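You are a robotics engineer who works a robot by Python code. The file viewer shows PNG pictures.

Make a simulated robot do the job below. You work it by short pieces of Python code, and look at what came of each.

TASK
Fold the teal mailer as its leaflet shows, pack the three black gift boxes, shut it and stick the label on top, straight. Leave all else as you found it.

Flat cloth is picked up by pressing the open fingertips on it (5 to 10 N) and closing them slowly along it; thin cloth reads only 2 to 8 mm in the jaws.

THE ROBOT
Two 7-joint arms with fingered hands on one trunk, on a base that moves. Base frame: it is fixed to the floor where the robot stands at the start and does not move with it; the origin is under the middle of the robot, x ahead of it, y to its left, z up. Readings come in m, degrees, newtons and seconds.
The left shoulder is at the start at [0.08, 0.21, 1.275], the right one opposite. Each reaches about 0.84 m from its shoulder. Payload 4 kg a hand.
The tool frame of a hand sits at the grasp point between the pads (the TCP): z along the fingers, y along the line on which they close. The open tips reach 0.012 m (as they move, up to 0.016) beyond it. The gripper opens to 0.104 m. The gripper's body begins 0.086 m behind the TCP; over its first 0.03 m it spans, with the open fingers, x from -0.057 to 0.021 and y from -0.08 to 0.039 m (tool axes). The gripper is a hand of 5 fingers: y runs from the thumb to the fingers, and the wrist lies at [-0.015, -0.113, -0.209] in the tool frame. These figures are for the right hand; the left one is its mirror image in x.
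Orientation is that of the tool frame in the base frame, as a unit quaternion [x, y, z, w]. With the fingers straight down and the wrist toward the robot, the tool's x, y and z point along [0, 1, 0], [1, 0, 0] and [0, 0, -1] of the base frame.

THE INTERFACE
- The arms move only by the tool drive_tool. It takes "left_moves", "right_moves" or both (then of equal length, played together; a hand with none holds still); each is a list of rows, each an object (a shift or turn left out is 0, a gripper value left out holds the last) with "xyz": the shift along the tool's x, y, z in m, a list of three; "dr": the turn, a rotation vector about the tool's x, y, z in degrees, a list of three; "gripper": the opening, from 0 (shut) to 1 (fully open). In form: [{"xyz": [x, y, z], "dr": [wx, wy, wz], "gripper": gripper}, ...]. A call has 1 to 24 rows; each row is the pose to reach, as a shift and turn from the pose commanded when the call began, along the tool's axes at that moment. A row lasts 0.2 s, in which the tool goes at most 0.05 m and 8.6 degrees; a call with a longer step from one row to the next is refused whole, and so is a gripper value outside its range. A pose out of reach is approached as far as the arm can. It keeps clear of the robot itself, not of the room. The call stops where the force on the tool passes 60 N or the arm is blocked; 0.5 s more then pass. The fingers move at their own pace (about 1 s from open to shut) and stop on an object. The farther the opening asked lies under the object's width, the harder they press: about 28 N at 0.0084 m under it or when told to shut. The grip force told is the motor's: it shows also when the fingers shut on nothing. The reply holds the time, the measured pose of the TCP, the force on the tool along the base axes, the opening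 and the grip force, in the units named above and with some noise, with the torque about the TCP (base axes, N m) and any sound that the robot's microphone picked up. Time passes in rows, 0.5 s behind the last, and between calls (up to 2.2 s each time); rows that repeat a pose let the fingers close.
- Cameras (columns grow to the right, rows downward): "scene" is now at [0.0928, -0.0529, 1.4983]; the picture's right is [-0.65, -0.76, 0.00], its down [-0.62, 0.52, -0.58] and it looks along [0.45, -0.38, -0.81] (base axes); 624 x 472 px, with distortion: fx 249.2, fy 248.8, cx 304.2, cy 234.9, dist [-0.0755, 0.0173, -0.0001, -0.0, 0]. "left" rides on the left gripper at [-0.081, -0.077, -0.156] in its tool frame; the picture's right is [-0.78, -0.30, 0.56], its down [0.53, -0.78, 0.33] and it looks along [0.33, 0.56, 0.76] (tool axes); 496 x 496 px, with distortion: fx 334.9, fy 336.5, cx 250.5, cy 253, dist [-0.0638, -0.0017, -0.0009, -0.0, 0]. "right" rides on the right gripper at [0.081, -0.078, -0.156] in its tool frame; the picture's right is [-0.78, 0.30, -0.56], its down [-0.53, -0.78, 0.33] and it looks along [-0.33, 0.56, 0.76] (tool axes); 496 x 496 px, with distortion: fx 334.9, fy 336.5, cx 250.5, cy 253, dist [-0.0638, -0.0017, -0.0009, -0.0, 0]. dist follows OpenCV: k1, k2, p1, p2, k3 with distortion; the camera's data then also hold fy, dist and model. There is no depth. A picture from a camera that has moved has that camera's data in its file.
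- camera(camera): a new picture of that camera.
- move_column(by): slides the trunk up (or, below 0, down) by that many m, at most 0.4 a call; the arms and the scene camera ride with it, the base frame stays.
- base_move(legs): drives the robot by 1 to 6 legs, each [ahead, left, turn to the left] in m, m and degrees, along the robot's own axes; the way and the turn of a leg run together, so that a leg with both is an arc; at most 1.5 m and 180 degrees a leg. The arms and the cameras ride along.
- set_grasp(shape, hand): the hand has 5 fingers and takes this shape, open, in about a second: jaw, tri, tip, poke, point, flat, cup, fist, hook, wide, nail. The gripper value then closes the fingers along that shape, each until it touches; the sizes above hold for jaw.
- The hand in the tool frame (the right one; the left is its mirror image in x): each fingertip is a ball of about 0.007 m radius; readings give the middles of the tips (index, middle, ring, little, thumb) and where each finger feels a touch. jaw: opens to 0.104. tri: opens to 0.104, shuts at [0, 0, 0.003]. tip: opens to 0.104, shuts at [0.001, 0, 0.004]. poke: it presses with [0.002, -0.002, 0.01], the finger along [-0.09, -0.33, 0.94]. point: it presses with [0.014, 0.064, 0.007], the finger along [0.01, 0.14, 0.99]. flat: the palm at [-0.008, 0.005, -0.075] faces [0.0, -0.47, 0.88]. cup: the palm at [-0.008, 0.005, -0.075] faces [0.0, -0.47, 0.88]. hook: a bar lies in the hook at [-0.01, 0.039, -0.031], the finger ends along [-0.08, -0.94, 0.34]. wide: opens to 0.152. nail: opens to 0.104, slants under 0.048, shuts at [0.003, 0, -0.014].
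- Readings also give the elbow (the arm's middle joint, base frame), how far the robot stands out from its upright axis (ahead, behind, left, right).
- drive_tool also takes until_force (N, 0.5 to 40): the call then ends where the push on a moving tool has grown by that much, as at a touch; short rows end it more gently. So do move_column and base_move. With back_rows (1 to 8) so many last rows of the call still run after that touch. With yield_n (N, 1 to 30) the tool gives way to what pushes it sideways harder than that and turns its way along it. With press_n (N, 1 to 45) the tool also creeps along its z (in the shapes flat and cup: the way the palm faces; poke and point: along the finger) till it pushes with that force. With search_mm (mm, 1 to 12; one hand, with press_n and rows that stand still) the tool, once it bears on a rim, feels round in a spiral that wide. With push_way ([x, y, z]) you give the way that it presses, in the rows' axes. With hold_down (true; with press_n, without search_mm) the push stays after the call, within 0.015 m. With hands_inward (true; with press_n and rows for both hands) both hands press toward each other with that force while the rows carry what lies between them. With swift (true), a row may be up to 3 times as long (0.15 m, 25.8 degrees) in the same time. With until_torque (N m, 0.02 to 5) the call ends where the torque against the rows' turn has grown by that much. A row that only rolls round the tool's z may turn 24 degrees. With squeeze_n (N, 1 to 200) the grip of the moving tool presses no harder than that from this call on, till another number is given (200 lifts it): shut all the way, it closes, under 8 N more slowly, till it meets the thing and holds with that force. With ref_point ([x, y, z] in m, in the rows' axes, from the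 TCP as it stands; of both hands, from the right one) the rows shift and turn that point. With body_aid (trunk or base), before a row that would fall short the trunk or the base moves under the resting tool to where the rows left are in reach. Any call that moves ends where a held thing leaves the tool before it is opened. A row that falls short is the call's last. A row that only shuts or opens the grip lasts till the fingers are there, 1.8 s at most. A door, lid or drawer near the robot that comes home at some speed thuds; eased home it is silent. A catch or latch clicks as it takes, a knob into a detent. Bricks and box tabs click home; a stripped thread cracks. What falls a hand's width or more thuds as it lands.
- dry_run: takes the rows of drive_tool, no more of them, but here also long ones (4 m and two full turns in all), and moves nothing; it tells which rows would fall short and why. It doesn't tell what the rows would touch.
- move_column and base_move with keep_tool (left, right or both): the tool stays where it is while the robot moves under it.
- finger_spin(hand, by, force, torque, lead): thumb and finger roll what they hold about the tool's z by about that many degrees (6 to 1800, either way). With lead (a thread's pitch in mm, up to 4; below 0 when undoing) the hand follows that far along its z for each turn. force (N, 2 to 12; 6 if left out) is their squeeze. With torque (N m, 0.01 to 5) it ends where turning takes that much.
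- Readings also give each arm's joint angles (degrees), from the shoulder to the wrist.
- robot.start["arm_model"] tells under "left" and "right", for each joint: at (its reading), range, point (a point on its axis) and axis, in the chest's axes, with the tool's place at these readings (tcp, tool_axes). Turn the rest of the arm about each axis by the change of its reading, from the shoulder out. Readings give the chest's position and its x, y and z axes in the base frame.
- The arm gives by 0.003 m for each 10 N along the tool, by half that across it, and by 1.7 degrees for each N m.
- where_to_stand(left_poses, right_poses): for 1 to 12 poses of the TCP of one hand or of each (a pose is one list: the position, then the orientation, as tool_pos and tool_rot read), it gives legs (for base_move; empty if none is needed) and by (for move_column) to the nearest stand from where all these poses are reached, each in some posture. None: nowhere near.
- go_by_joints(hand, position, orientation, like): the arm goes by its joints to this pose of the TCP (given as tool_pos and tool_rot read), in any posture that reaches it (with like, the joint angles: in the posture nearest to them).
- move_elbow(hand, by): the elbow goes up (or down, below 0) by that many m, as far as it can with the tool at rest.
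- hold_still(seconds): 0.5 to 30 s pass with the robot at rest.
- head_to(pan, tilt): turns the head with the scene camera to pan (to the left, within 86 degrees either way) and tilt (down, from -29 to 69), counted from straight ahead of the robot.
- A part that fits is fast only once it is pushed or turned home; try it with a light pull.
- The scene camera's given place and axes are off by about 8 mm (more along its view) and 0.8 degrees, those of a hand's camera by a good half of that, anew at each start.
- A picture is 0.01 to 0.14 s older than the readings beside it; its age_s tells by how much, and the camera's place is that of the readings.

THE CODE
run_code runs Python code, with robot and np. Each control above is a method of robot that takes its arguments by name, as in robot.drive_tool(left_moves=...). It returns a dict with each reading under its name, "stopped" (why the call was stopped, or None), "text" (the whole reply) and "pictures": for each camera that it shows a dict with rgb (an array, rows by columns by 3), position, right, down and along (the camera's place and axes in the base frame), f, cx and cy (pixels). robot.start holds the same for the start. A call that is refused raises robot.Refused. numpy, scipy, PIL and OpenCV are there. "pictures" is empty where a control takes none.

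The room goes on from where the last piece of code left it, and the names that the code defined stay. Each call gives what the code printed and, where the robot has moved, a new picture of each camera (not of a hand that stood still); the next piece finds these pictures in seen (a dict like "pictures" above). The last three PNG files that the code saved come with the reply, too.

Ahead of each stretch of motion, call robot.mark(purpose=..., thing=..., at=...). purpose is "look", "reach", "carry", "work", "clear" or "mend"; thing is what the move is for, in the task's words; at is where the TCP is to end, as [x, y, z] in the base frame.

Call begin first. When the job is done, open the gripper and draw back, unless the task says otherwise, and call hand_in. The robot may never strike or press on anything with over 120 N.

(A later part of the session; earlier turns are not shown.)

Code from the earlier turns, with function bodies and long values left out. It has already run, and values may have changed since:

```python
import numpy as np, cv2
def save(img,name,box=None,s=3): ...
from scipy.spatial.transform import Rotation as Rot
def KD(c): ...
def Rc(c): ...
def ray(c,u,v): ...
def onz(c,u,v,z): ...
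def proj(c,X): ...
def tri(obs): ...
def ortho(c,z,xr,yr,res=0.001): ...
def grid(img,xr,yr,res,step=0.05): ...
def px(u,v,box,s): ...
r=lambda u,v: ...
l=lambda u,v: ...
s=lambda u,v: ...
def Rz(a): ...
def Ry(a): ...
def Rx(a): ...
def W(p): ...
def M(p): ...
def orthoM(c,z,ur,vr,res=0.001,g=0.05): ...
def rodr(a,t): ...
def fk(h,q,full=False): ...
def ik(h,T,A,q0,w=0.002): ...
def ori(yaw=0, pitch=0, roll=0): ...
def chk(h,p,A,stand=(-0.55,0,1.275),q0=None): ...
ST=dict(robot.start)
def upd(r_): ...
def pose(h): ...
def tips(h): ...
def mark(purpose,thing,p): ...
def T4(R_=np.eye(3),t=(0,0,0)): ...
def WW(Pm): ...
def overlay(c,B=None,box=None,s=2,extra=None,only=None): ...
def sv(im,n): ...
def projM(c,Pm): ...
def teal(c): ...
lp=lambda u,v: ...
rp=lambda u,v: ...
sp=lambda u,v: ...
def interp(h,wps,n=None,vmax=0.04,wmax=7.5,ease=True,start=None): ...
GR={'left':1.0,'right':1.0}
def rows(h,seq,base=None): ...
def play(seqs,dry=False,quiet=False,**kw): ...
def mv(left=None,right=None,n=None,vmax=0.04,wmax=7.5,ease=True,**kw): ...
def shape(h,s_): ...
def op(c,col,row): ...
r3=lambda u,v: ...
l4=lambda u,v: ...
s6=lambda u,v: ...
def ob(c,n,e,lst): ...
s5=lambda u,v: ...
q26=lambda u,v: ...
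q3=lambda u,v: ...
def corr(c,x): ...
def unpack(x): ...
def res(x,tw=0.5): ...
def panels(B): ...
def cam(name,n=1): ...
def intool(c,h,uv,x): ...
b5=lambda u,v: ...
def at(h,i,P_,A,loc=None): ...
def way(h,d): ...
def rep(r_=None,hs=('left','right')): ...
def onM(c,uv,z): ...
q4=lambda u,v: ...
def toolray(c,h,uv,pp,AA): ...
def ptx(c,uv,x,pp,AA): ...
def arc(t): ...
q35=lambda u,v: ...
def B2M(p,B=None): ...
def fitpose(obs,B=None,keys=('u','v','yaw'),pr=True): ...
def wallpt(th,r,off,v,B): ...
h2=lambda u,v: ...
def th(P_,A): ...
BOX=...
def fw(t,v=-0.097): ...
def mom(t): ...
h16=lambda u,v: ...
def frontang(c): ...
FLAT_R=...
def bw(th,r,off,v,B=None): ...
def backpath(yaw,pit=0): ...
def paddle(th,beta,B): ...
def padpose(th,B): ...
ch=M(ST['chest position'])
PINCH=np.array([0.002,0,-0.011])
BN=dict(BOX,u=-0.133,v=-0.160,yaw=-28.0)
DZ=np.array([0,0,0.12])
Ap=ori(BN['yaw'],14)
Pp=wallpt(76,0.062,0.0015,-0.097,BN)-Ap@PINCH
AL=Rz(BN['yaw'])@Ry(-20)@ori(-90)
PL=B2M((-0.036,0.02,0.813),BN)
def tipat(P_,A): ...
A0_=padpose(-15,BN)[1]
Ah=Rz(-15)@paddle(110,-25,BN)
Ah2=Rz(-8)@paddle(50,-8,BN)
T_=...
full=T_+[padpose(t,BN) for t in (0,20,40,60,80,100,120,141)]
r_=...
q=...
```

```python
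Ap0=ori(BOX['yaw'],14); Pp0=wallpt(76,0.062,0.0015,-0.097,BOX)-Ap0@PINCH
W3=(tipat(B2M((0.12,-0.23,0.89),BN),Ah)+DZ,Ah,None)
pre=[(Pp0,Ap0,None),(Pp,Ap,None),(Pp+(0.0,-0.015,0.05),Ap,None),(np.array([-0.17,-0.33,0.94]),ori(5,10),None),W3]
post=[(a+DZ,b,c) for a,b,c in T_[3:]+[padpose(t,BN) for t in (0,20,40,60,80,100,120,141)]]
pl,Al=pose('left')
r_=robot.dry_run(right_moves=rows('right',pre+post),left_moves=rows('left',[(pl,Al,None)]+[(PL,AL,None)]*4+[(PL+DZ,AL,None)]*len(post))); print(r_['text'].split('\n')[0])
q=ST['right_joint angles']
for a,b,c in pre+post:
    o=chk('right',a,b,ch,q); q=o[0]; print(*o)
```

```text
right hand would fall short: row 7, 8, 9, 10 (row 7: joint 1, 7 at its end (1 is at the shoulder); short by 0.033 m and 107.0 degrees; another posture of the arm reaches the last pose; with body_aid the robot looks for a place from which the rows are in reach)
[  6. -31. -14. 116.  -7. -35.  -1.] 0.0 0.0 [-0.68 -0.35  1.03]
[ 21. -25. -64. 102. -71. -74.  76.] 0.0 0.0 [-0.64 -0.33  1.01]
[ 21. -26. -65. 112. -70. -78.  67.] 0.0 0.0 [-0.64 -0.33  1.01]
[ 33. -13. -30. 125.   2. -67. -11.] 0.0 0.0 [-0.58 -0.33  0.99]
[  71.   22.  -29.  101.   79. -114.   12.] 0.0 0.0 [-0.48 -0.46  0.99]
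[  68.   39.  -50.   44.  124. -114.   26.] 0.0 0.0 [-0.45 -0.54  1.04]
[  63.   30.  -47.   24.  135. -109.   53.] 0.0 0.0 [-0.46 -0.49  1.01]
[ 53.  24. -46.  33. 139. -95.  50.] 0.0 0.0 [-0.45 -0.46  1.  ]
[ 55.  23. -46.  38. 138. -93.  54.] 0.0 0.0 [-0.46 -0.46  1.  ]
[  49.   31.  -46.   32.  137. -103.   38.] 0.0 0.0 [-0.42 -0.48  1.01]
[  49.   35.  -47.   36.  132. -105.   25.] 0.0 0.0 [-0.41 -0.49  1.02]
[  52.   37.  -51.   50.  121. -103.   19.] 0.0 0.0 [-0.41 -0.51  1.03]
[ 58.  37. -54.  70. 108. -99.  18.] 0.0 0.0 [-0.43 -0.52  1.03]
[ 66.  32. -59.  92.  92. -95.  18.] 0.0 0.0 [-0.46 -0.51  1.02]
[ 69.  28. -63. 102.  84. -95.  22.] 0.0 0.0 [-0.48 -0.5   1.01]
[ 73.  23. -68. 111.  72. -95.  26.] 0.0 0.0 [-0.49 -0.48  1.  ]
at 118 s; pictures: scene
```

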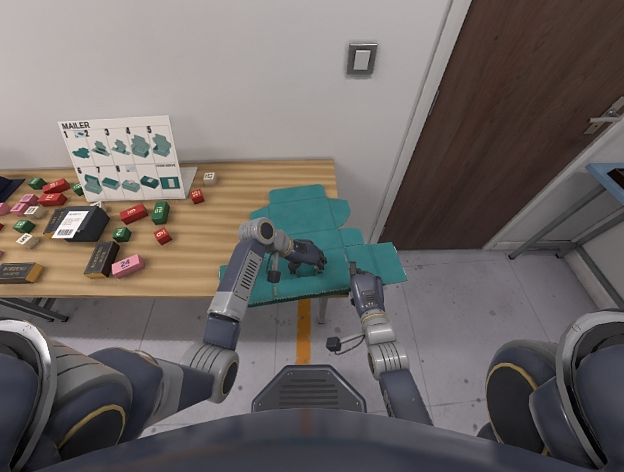

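```python
mark('reach','teal mailer front wall',Pp0)
mv(right=[(Pp0,Ap0)],quiet=True)
r_=upd(robot.drive_tool(right_moves=[{'gripper':0.0}],squeeze_n=22)); GR['right']=0.0; rep(r_,('right',))
pl,Al=pose('left'); pr,Ar=pose('right')
mark('carry','teal mailer',Pp)
N=11; seqR=[];seqL=[]
c0_=np.array([BOX['u'],BOX['v'],0]); c1_=np.array([BN['u'],BN['v'],0])
relL=Rz(-BOX['yaw'])@(pl-c0_); 
for s_ in [0,0]+list((1-np.cos(np.linspace(0,np.pi,N+1)[1:]))/2):
    R_=Rz((BN['yaw']-BOX['yaw'])*s_); c=c0_+(c1_-c0_)*s_
    seqR.append((R_@(pr-c0_)+c,R_@Ar,None))
    Rb=R_@Rz(BOX['yaw'])
    seqL.append((Rb@(relL+np.array([-0.038*s_,0,0.019]))+c,Rb@Ry(-20*s_)@ori(-90),None))
seqL[0]=(pl+(0,0,0.012),Al,None)
r_=play({'left':seqL,'right':seqR},dry=True)
if r_['text'].startswith('every'):
    r_=play({'left':seqL,'right':seqR})
    print(tips('left'))
    cS=cam('scene',2); cL=cam('left',2)
    sv(overlay(cS,BN,(200,170,430,360),s=5),'a'); sv(overlay(cL,BN,s=2),'b')
```

```text
t 122.0 stopped: None
  > right_touch: [[0.0, -0.0026, -0.008], -, -, -, [0.0016, -0.0045, -0.0142]]
  right p [-0.2213 -0.2803  0.8523] z [ 0.25  0.03 -0.97] y [0.96 0.12 0.25] F [2.3 0.4 0. ] op 0.0 gf 22.2 q [  1 -31 -12 116 -11 -34   6]
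DRY 13 every row is in reach
left fingertips at the last pose, as now bent (base frame): [[0.359, -0.485, 0.815], [0.371, -0.497, 0.821], [0.38, -0.507, 0.829], [0.386, -0.516, 0.847], [0.409, -0.441, 0.818]]
right fingertips at the last pose, as now bent (base frame): [[0.27, -0.51, 0.866], [0.25, -0.507, 0.902], [0.234, -0.515, 0.908], [0.225, -0.52, 0.913], [0.259, -0.501, 0.864]]
t 125.5 stopped: None
  > right_touch: [[0.0001, -0.0022, -0.0079], -, -, -, [0.0016, -0.0061, -0.0133]]
  left p [-0.1593 -0.1284  0.8205] z [ 0.29 -0.17 -0.94] y [-0.47 -0.88  0.01] F [-0.4 -0.1 -0.3] op 0.0528 gf 0.1 q [ -12   14    3   80   41  -90 -115]
  right p [-0.2577 -0.2077  0.8526] z [ 0.22 -0.12 -0.97] y [ 0.85 -0.46  0.25] F [-0.1 -0.3  3.4] op 0.0 gf 22.2 q [ 27 -32 -64 102 -78 -67  75]
[[-0.1786 -0.1555  0.8155]
 [-0.1644 -0.163   0.8207]
 [-0.1528 -0.1707  0.8291]
 [-0.1438 -0.1768  0.8468]
 [-0.1421 -0.0991  0.8171]]
at 125 s; pictures: scene, right, left, a.png, b.png
```

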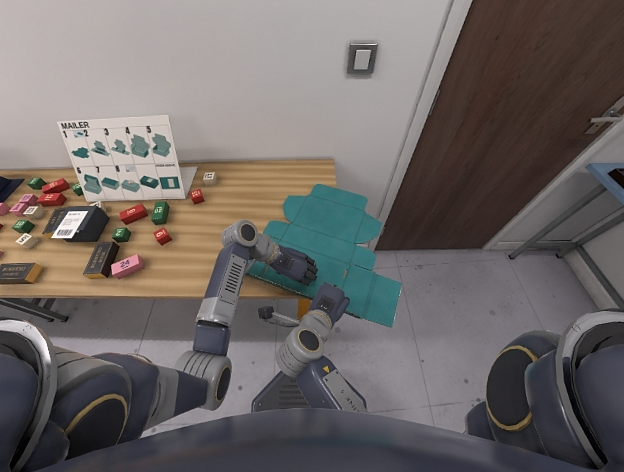

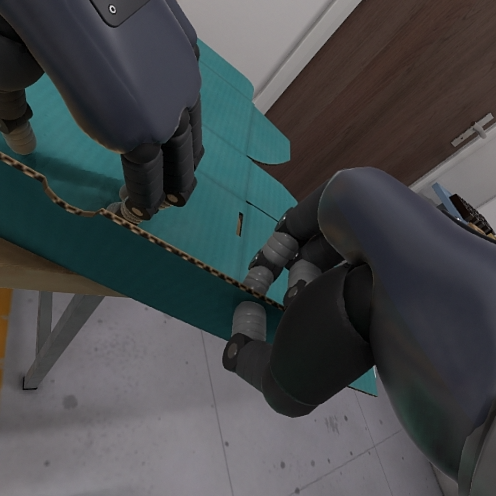

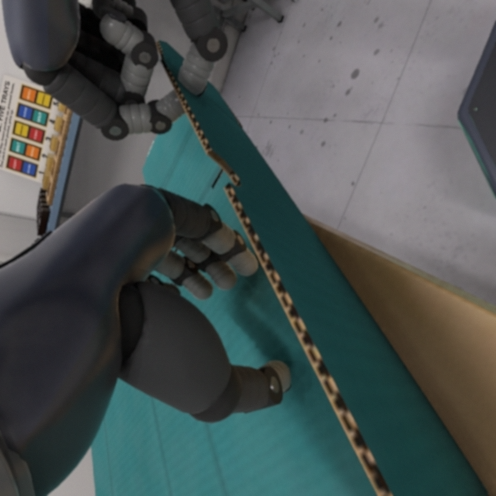

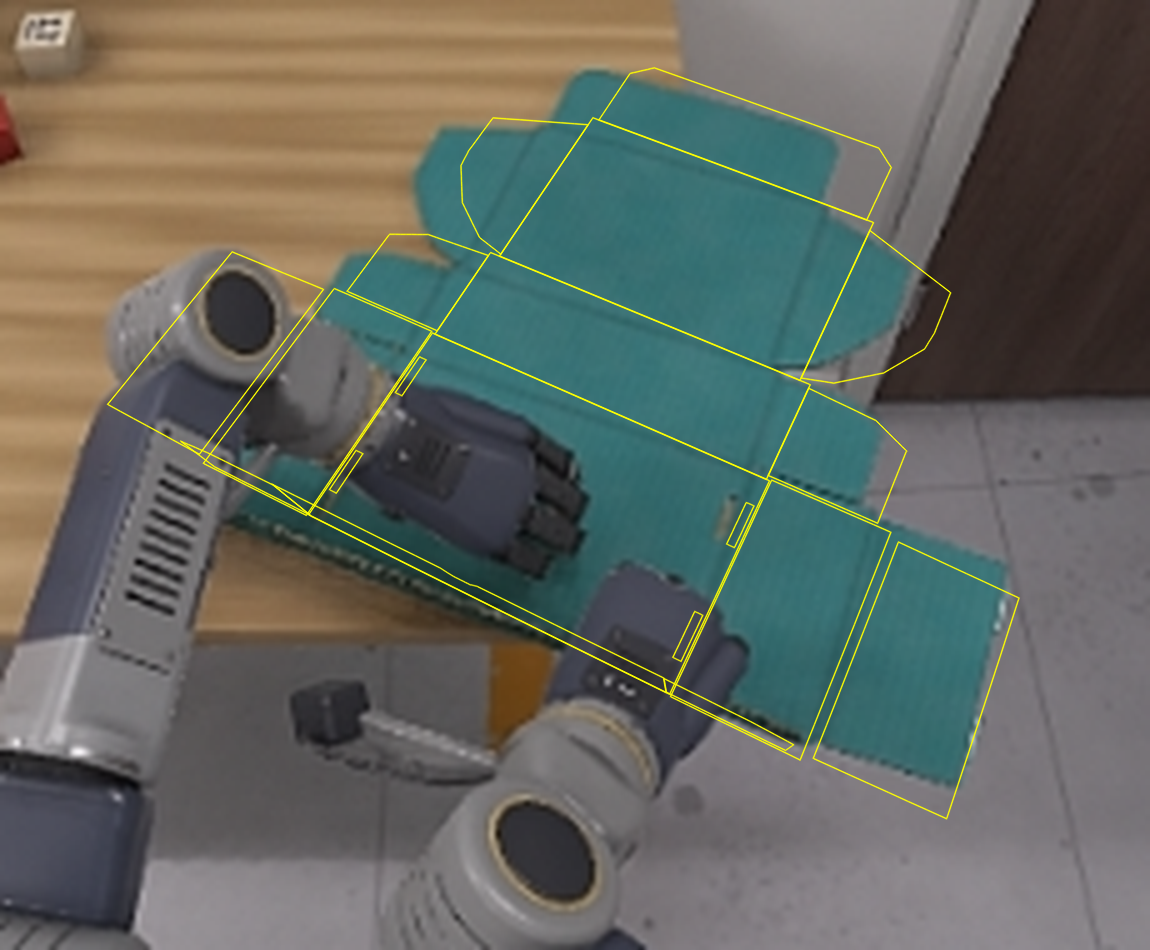

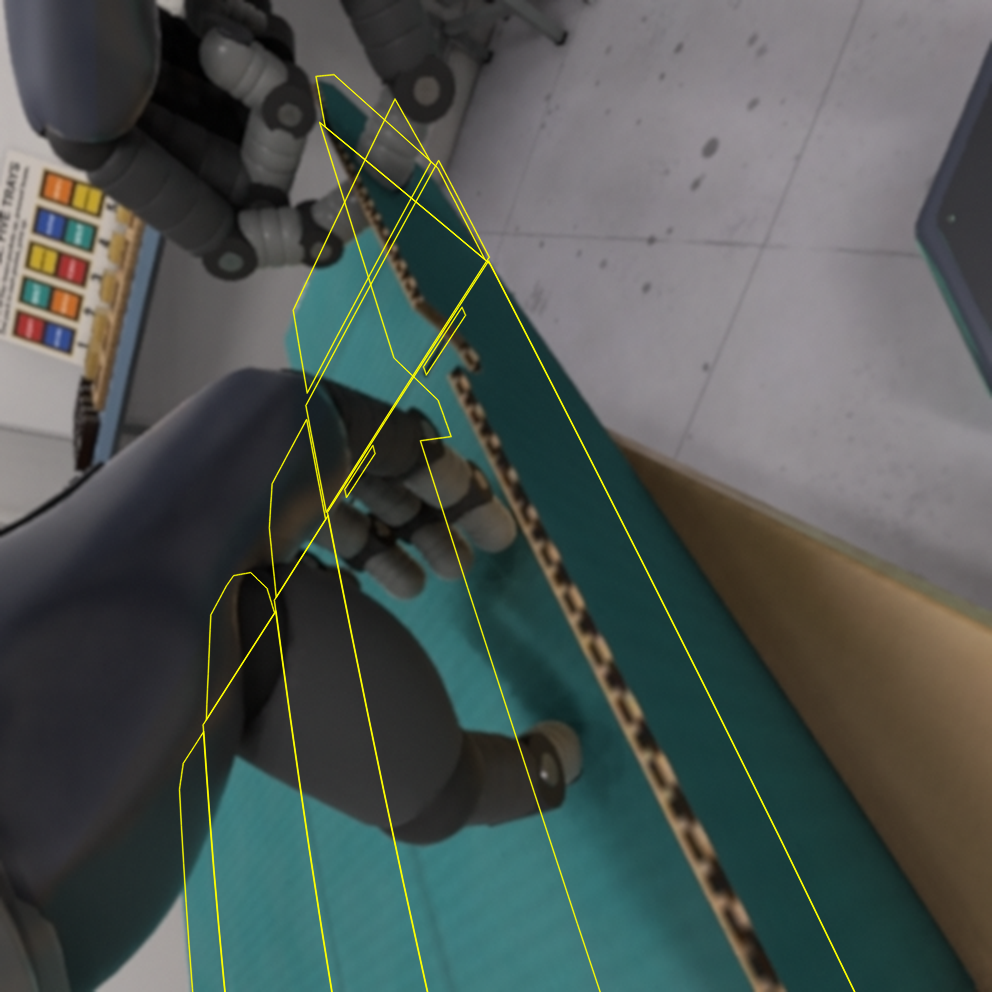

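```python
s5b=lambda u,v:px(u,v,(200,170),5); cR=cam('right',2)
BOX=fitpose([(cS,s5b(726,516),'slot1','c'),(cS,s5b(439,127),'fl',5),(cS,s5b(1008,565),'ir',2),(cS,s5b(957,789),'ir',3),(cS,s5b(354,253),'ebl',2),(cR,(240.5,223),'slot1','c'),(cR,(44,177),'front',3),(cR,(104,211),'front',6),(cL,h2(455,372),'front',3),(cL,h2(418,303),'front',6)],dict(BN,yaw=-22),keys=('u','v','yaw','front'))
sv(np.hstack([overlay(cR,BOX,s=1.6),overlay(cL,BOX,s=1.6)]),'a')
print(np.round(panels(BOX)['back'],3))
rel=lambda P_,B=None:(np.array(P_)-((BOX if B is None else B)['u'],(BOX if B is None else B)['v'],0))@Rz((BOX if B is None else B)['yaw'])
print(rel(tips('left')))
```

```text
{'u': np.float64(-0.1384), 'v': np.float64(-0.1523), 'yaw': np.float64(-22.879), 'front': np.float64(73.162)} res [ 0.5  0.   1.1  0.  -0.2  0.2  0.1  0.2 -0.6 -0.3 -0.4 -0.4  0.8  0.7
 -1.3 -1.6 -0.4 -0.2  0.3 -0.3]
[[-0.115 -0.292  0.802]
 [-0.022 -0.072  0.802]
 [ 0.051 -0.102  0.802]
 [-0.042 -0.323  0.802]]
[[-0.0358 -0.0185  0.8155]
 [-0.0198 -0.02    0.8207]
 [-0.0062 -0.0225  0.8291]
 [ 0.0045 -0.0246  0.8468]
 [-0.0241  0.0476  0.8171]]
at 125 s; pictures: a.png
```

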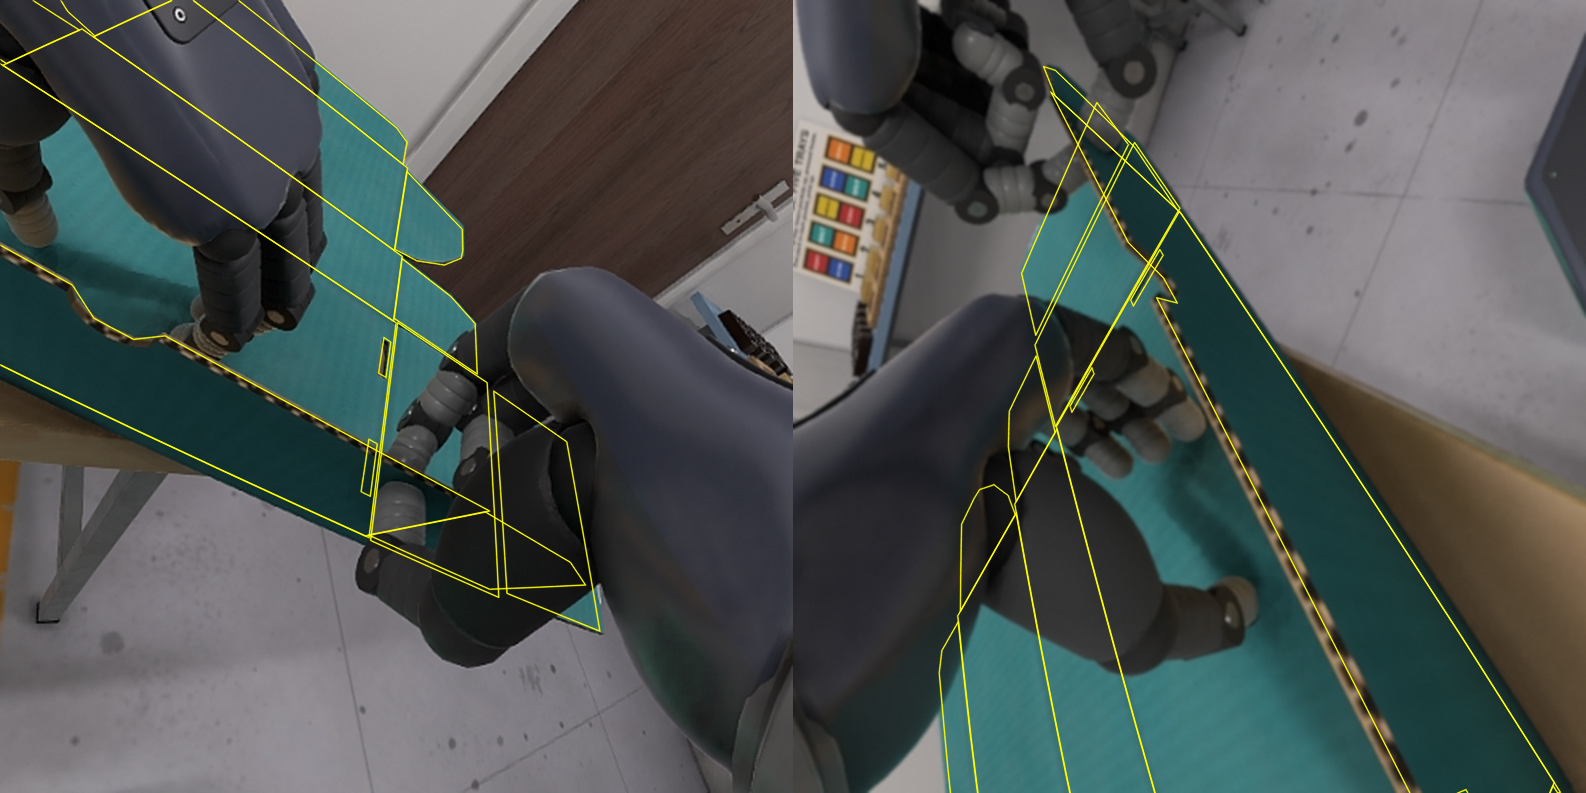

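```python
AL=Rz(BOX['yaw'])@Ry(-20)@ori(-90); PL=B2M((-0.036,0.018,0.8165))
mark('work','teal mailer',PL)
mv(left=[(PL,AL)],n=2,ease=False,quiet=True)
pl,Al=pose('left')
r_=play({'left':[(pl+(0,0,-0.003*min(i,3)),Al,None) for i in range(1,5)]},press_n=32,push_way=way('left',(0,0,-1)),hold_down=True)
pr,Ar=pose('right')
mark('clear','teal mailer front wall',(-0.17,-0.34,0.94))
r_=upd(robot.drive_tool(right_moves=[{'gripper':0.35}],squeeze_n=200)); GR['right']=0.35
up_=-Ar[:,2]
r_=mv(right=[(pr+up_*0.045,Ar),(pr+up_*0.06+(0.02,-0.04,0.01),ori(-18,13)),(np.array([-0.17,-0.35,0.945]),ori(5,10))])
shape('right','flat')
BN=dict(BOX)
A0_=padpose(-15,BN)[1]; Ah=Rz(-20)@paddle(110,-25,BN); Ah2=Rz(-10)@paddle(50,-8,BN)
W3=(tipat(B2M((0.12,-0.23,0.89),BN),Ah)+DZ,Ah,None)
T_=[(tipat(B2M((0.135,-0.23,0.85),BN),Ah2),Ah2,None),(tipat(bw(-17,0.055,0.0105,-0.215,BN),A0_),A0_,None),padpose(-17,BN)]
for dz in (0.12,0.15):
    DZ=np.array([0,0,dz]); W3=(tipat(B2M((0.12,-0.23,0.89),BN),Ah)+DZ,Ah,None)
    post=[(a+DZ,b,c) for a,b,c in T_+[padpose(t,BN) for t in (0,20,40,60,80,100,120,141)]]
    pl,Al=pose('left')
    r_=robot.dry_run(right_moves=rows('right',[W3]+post),left_moves=rows('left',[(pl+DZ,Al,None)]*(1+len(post)))); print(dz,r_['text'].split('\n')[0])
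```

```text
t 127.7 stopped: None
  > left_touch: [[-0.0089, 0.034, 0.0114], -, -, -, [-0.0022, -0.0381, 0.0125]]
  left p [-0.1661 -0.1217  0.817 ] z [ 0.32 -0.17 -0.93] y [-0.39 -0.92  0.03] F [-4.6  3.3 37.4] op 0.0521 gf 0.0 q [ -11   11    4   82   42  -86 -113]
t 132.3 stopped: None
  right p [-0.1708 -0.3495  0.9452] z [ 0.17  0.01 -0.99] y [0.98 0.09 0.17] F [0.5 0.5 0.7] op 0.0356 gf 0.0 q [ 21 -10 -16 126   6 -70 -12]
right flat None [[0.0104, 0.0941, -0.0218], [-0.0113, 0.1004, -0.0133], [-0.0334, 0.0932, -0.0187], [-0.056, 0.0671, -0.028], [0.0461, 0.0538, -0.0469]]
0.12 every row is in reach
0.15 every row is in reach
at 133 s; pictures: scene, right, left
```

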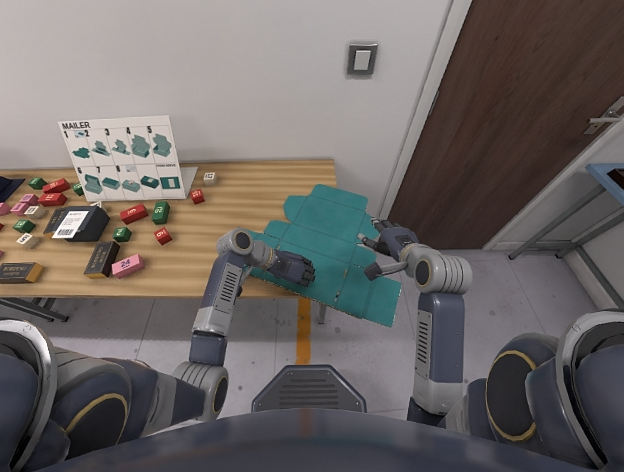

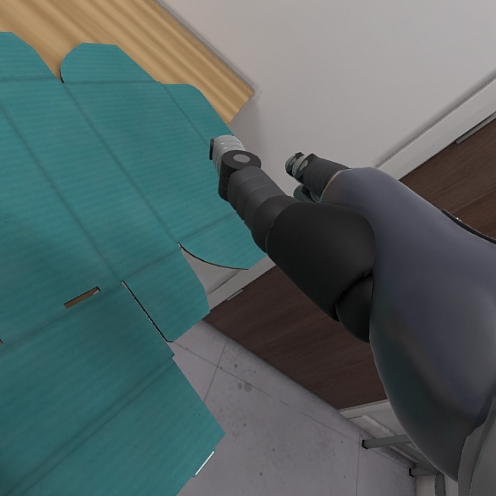

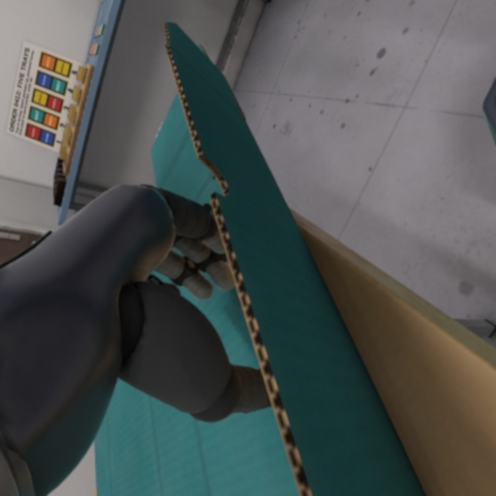

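```python
cR=cam('right',2)
BOX=fitpose([(cR,(82,296.5),'slot1','c'),(cR,(223,433),'ir',2),(cR,(210,309),'ebr',2),(cR,(174,354),'orr',2),(cR,(77,42),'fl',5)],BOX)
sv(overlay(cR,BOX,s=2),'a')
BN=dict(BOX); DZ=np.array([0,0,0.13])
A0_=padpose(-15,BN)[1]; Ah=Rz(-20)@paddle(110,-25,BN); Ah2=Rz(-10)@paddle(50,-8,BN)
W3=(tipat(B2M((0.12,-0.23,0.89),BN),Ah)+DZ,Ah,None)
T_=[(tipat(B2M((0.135,-0.235,0.85),BN),Ah2),Ah2,None),(tipat(bw(-19,0.055,0.0105,-0.22,BN),A0_),A0_,None)]
mark('reach','teal mailer back wall',padpose(-17,BN)[0])
mv(right=[W3])
r_=upd(robot.move_column(by=-0.13,keep_tool='left')); rep(r_); print(ST.get('left_still pressing with'),'left_still pressing with' in r_)
r_=mv(right=T_,dry=True)
if r_['text'].startswith('every'):
    mv(right=T_); print(rel(tips('right')))
```

```text
{'u': np.float64(-0.1506), 'v': np.float64(-0.1521), 'yaw': np.float64(-20.5216)} res [-1.6  4.8  3.9 -4.1 -2.6  1.3  0.1 -0.6 24.2 -0.5]
t 136.7 stopped: None
  right p [-0.2129 -0.3985  1.0557] z [-0.3   0.82 -0.49] y [ 0.95  0.24 -0.19] F [-0.3 -0.2  0.3] op 0.0 gf 0.0 q [  62   24  -23   99   79 -115   13]
t 139.3 stopped: None
  > left_touch: [[-0.0097, 0.0349, 0.0121], -, -, -, [-0.0043, -0.0361, 0.0121]]
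  left p [-0.1642 -0.1218  0.8166] z [ 0.32 -0.17 -0.93] y [-0.39 -0.92  0.04] F [-1.5  5.4 33.2] op 0.0505 gf 0.1 q [ -11   18    5   99   43 -105  -97]
  right p [-0.2115 -0.3984  0.9264] z [-0.31  0.82 -0.49] y [ 0.95  0.24 -0.19] F [ 0.  -0.4  0. ] op 0.0 gf 0.0 q [  62   24  -23   98   79 -115   12]
32 True
DRY 18 every row is in reach
right fingertips at the last pose, as now bent (base frame): [[0.385, -0.773, 0.773], [0.378, -0.749, 0.769], [0.356, -0.74, 0.769], [0.322, -0.742, 0.768], [0.374, -0.826, 0.768]]
t 143.4 stopped: None
  right p [-0.1173 -0.4824  0.8344] z [0.23 0.41 0.88] y [ 0.43  0.77 -0.47] F [-1.1 -0.5 -0.1] op 0.0 gf 0.0 q [  52   39  -62   10  154 -115   50]
[[ 0.1687 -0.2267  0.7716]
 [ 0.1487 -0.2119  0.7677]
 [ 0.1257 -0.2184  0.7671]
 [ 0.1005 -0.2393  0.7669]
 [ 0.1921 -0.2772  0.7662]]
at 143 s; pictures: scene, right, a.png
```

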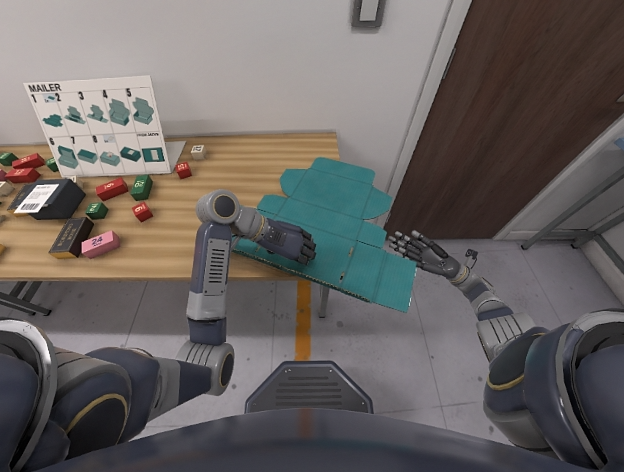

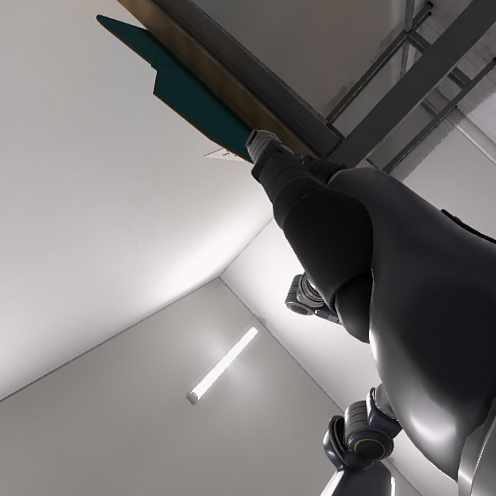

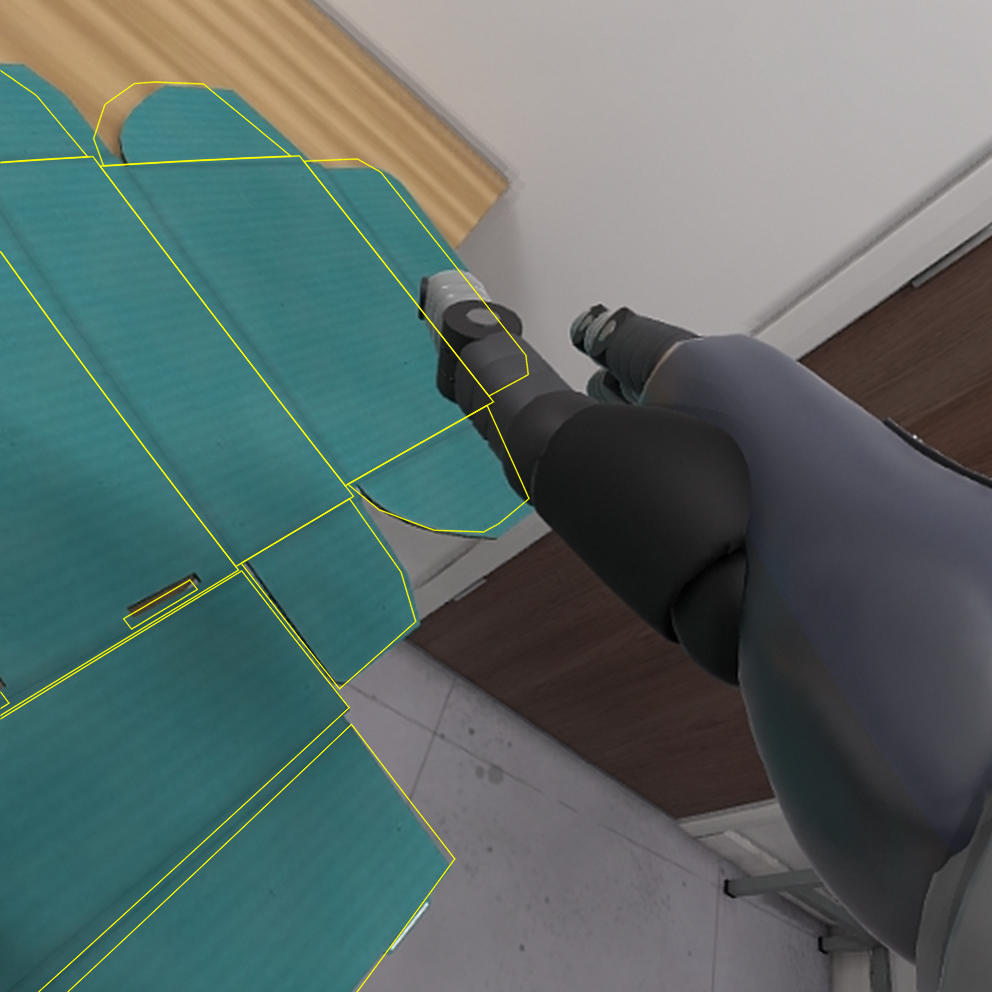

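```python
cS=cam('scene',3)
BOX=fitpose([(cR,(82,296.5),'slot1','c'),(cR,(223,433),'ir',2),(cR,(210,309),'ebr',2),(cR,(174,354),'orr',2),(cR,(116,45),'fl',5),(cR,(62.5,81.5),'lid',1)],BOX)
sv(overlay(cR,BOX,s=1.6),'a'); sv(overlay(cS,BOX,(220,140,480,340),s=4.5,extra=tips('right')),'b')
print(rel(tips('left'))); print(np.round(panels(BOX)['back'],3))
for t in (-17,0,15,25):
    P_,A,_=padpose(t,BOX); print(t,np.round(P_+FLAT_R@A.T,3).tolist())
```

```text
{'u': np.float64(-0.1405), 'v': np.float64(-0.1513), 'yaw': np.float64(-23.2419)} res [ 0.3  0.2  0.3 -1.3 -1.5  2.9 -0.8 -1.  -0.9  1.5  0.4  2.4]
[[-0.0388 -0.0161  0.8118]
 [-0.0222 -0.0161  0.8173]
 [-0.0086 -0.017   0.8259]
 [ 0.0019 -0.0176  0.8439]
 [-0.0329  0.0506  0.812 ]]
[[-0.118 -0.291  0.802]
 [-0.023 -0.072  0.802]
 [ 0.049 -0.102  0.802]
 [-0.046 -0.322  0.802]]
-17 [[-0.032, -0.327, 0.776], [-0.046, -0.307, 0.776], [-0.069, -0.304, 0.776], [-0.098, -0.315, 0.776], [-0.029, -0.383, 0.771]]
0 [[-0.027, -0.329, 0.791], [-0.041, -0.309, 0.792], [-0.064, -0.306, 0.792], [-0.093, -0.317, 0.791], [-0.024, -0.385, 0.787]]
15 [[-0.026, -0.327, 0.817], [-0.04, -0.308, 0.813], [-0.063, -0.307, 0.807], [-0.09, -0.319, 0.8], [-0.019, -0.383, 0.82]]
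25 [[-0.029, -0.325, 0.834], [-0.042, -0.306, 0.826], [-0.064, -0.306, 0.817], [-0.09, -0.32, 0.807], [-0.021, -0.38, 0.843]]
at 143 s; pictures: a.png, b.png
```

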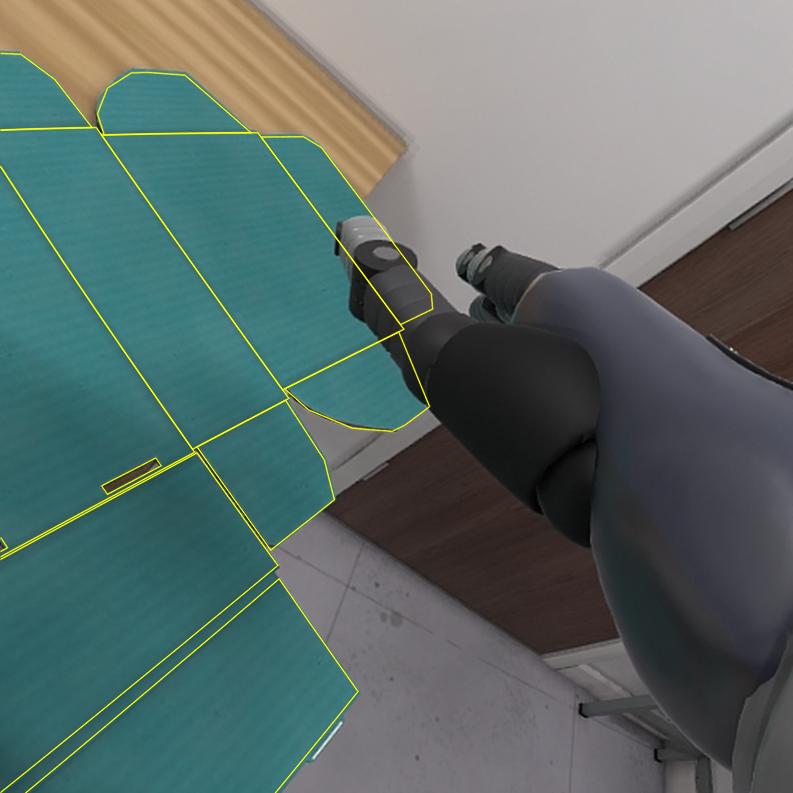

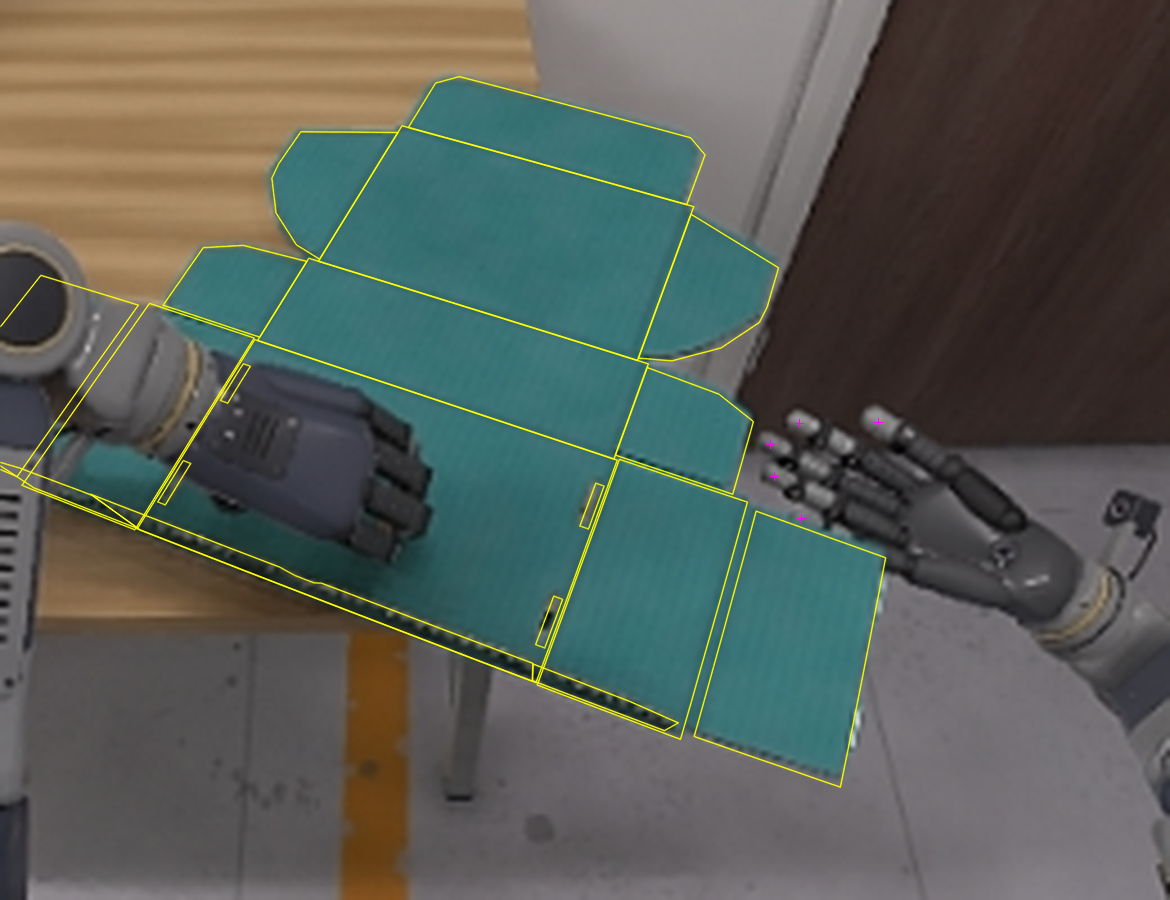

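```python
def padpose(th,B):
    thh=np.interp(th,[-20,0,100,141],[0,0,100,110]); beta=np.interp(th,[0,40,90,141],[8,0,-22,-35])
    A=paddle(thh,beta,B); r=np.interp(th,[0,90,141],[0.057,0.058,0.062]); v=np.interp(th,[0,22,60,141],[-0.101,-0.101,-0.092,-0.085])
    return bw(th,r,0.0105,v,B)-A@FLAT_R[2],A,None
mv(right=[padpose(-14,BOX)],vmax=0.03,quiet=True)
mark('work','teal mailer back wall',padpose(60,BOX)[0])
seq=[padpose(t,BOX) for t in (-7,0,5,11,17.5,24,30.5,37,43.5,50,56,60)]
r_=play({'right':seq}); rep(None,('left',)); print(rel(tips('right')))
cS=cam('scene',2); cR=cam('right',1); cL=cam('left',1)
sv(overlay(cS,dict(BOX,back=58),(220,120,480,340),s=4.5,extra=tips('right')),'b')
```

```text
t 148.3 stopped: None
  > right_touch: [[0.0125, 0.0932, -0.0182], -, -, -, [0.0405, 0.0539, -0.0408]]
  right p [-0.1244 -0.3321  0.9153] z [-0.54  0.75  0.38] y [ 0.66  0.66 -0.36] F [ 1.2 -2.  -1.3] op 0.0 gf 0.0 q [  48   42  -54   47  126 -103   19]
  left p [-0.1654 -0.1221  0.8164] z [ 0.32 -0.17 -0.93] y [-0.39 -0.92  0.03] F [-1.3  6.1 33.7] op 0.0518 gf 0.0 q [ -11   19    5   99   43 -105  -97]
[[ 0.1455 -0.0869  0.8809]
 [ 0.1348 -0.0788  0.8608]
 [ 0.1226 -0.0914  0.8427]
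 [ 0.1135 -0.1188  0.8276]
 [ 0.1631 -0.1267  0.9101]]
at 148 s; pictures: scene, right, b.png
```

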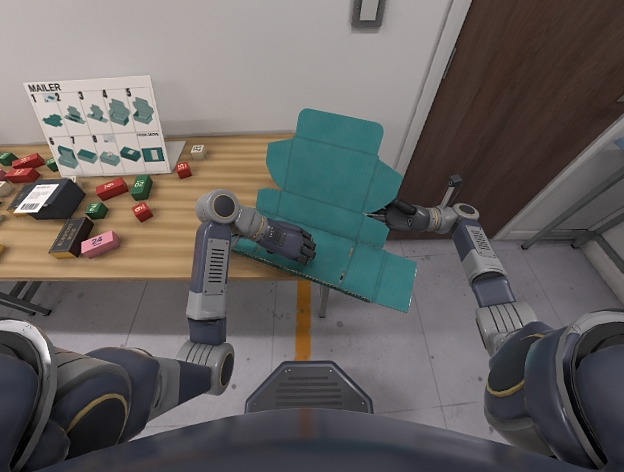

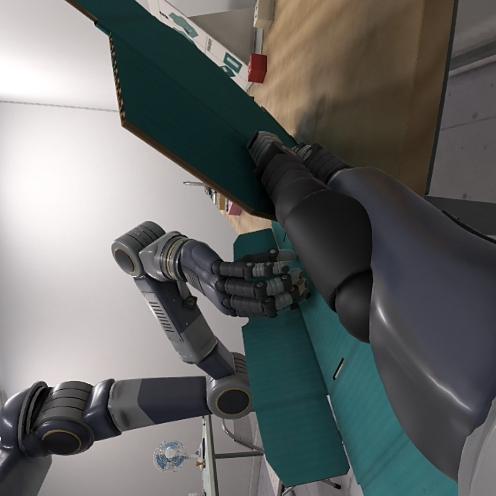

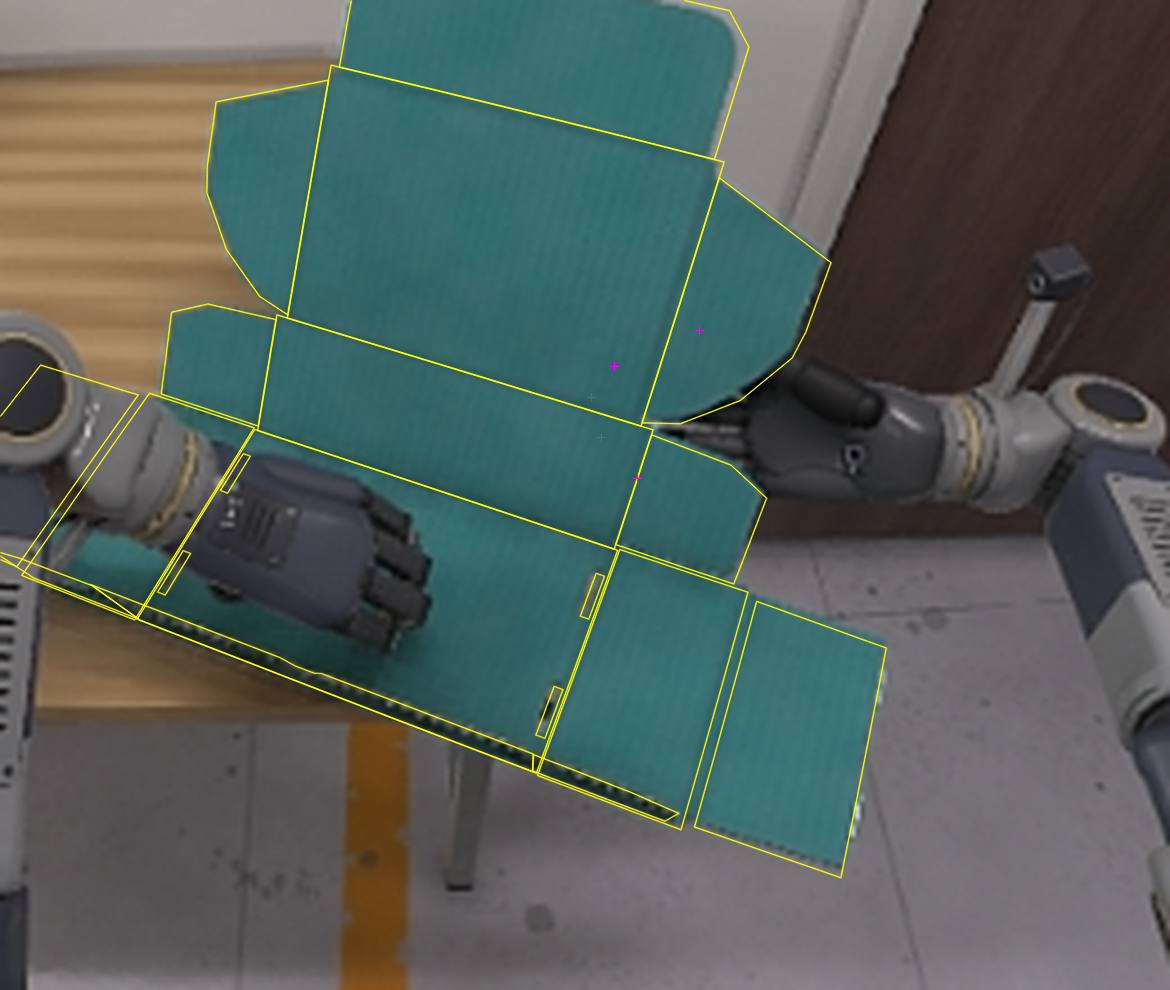

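```python
mark('work','teal mailer back wall',padpose(124,BOX)[0])
seq=[padpose(t,BOX) for t in (66,72.5,79,85.5,92,98.5,105,112,118,124,124)]
r_=play({'right':seq}); rep(None,('left',)); print(rel(tips('right')))
cS=cam('scene',2); cR=cam('right',2); cL=cam('left',1)
sv(overlay(cR,dict(BOX,back=121,lid=-10),s=2),'a')
sv(overlay(cS,None,(180,120,480,340),s=4,extra=tips('right')),'b')
```

```text
t 151.0 stopped: None
  > right_touch: [-, -, [-0.0334, 0.0949, -0.0196], [-0.0567, 0.0744, -0.0332], -]
  right p [-0.2175 -0.2623  0.9045] z [-0.55  0.68 -0.48] y [ 0.83  0.47 -0.3 ] F [ 3.3 -1.  -0.8] op 0.0 gf 0.0 q [ 70  36 -69 102  89 -90  23]
  left p [-0.1655 -0.1224  0.8162] z [ 0.32 -0.16 -0.93] y [-0.39 -0.92  0.03] F [-1.7  4.6 32.8] op 0.0525 gf 0.1 q [ -11   19    5   99   43 -105  -96]
[[ 0.044  -0.0632  0.8969]
 [ 0.0552 -0.0649  0.8731]
 [ 0.0565 -0.0855  0.8599]
 [ 0.0601 -0.1184  0.8548]
 [ 0.0337 -0.0886  0.9424]]
at 151 s; pictures: scene, right, a.png, b.png
```

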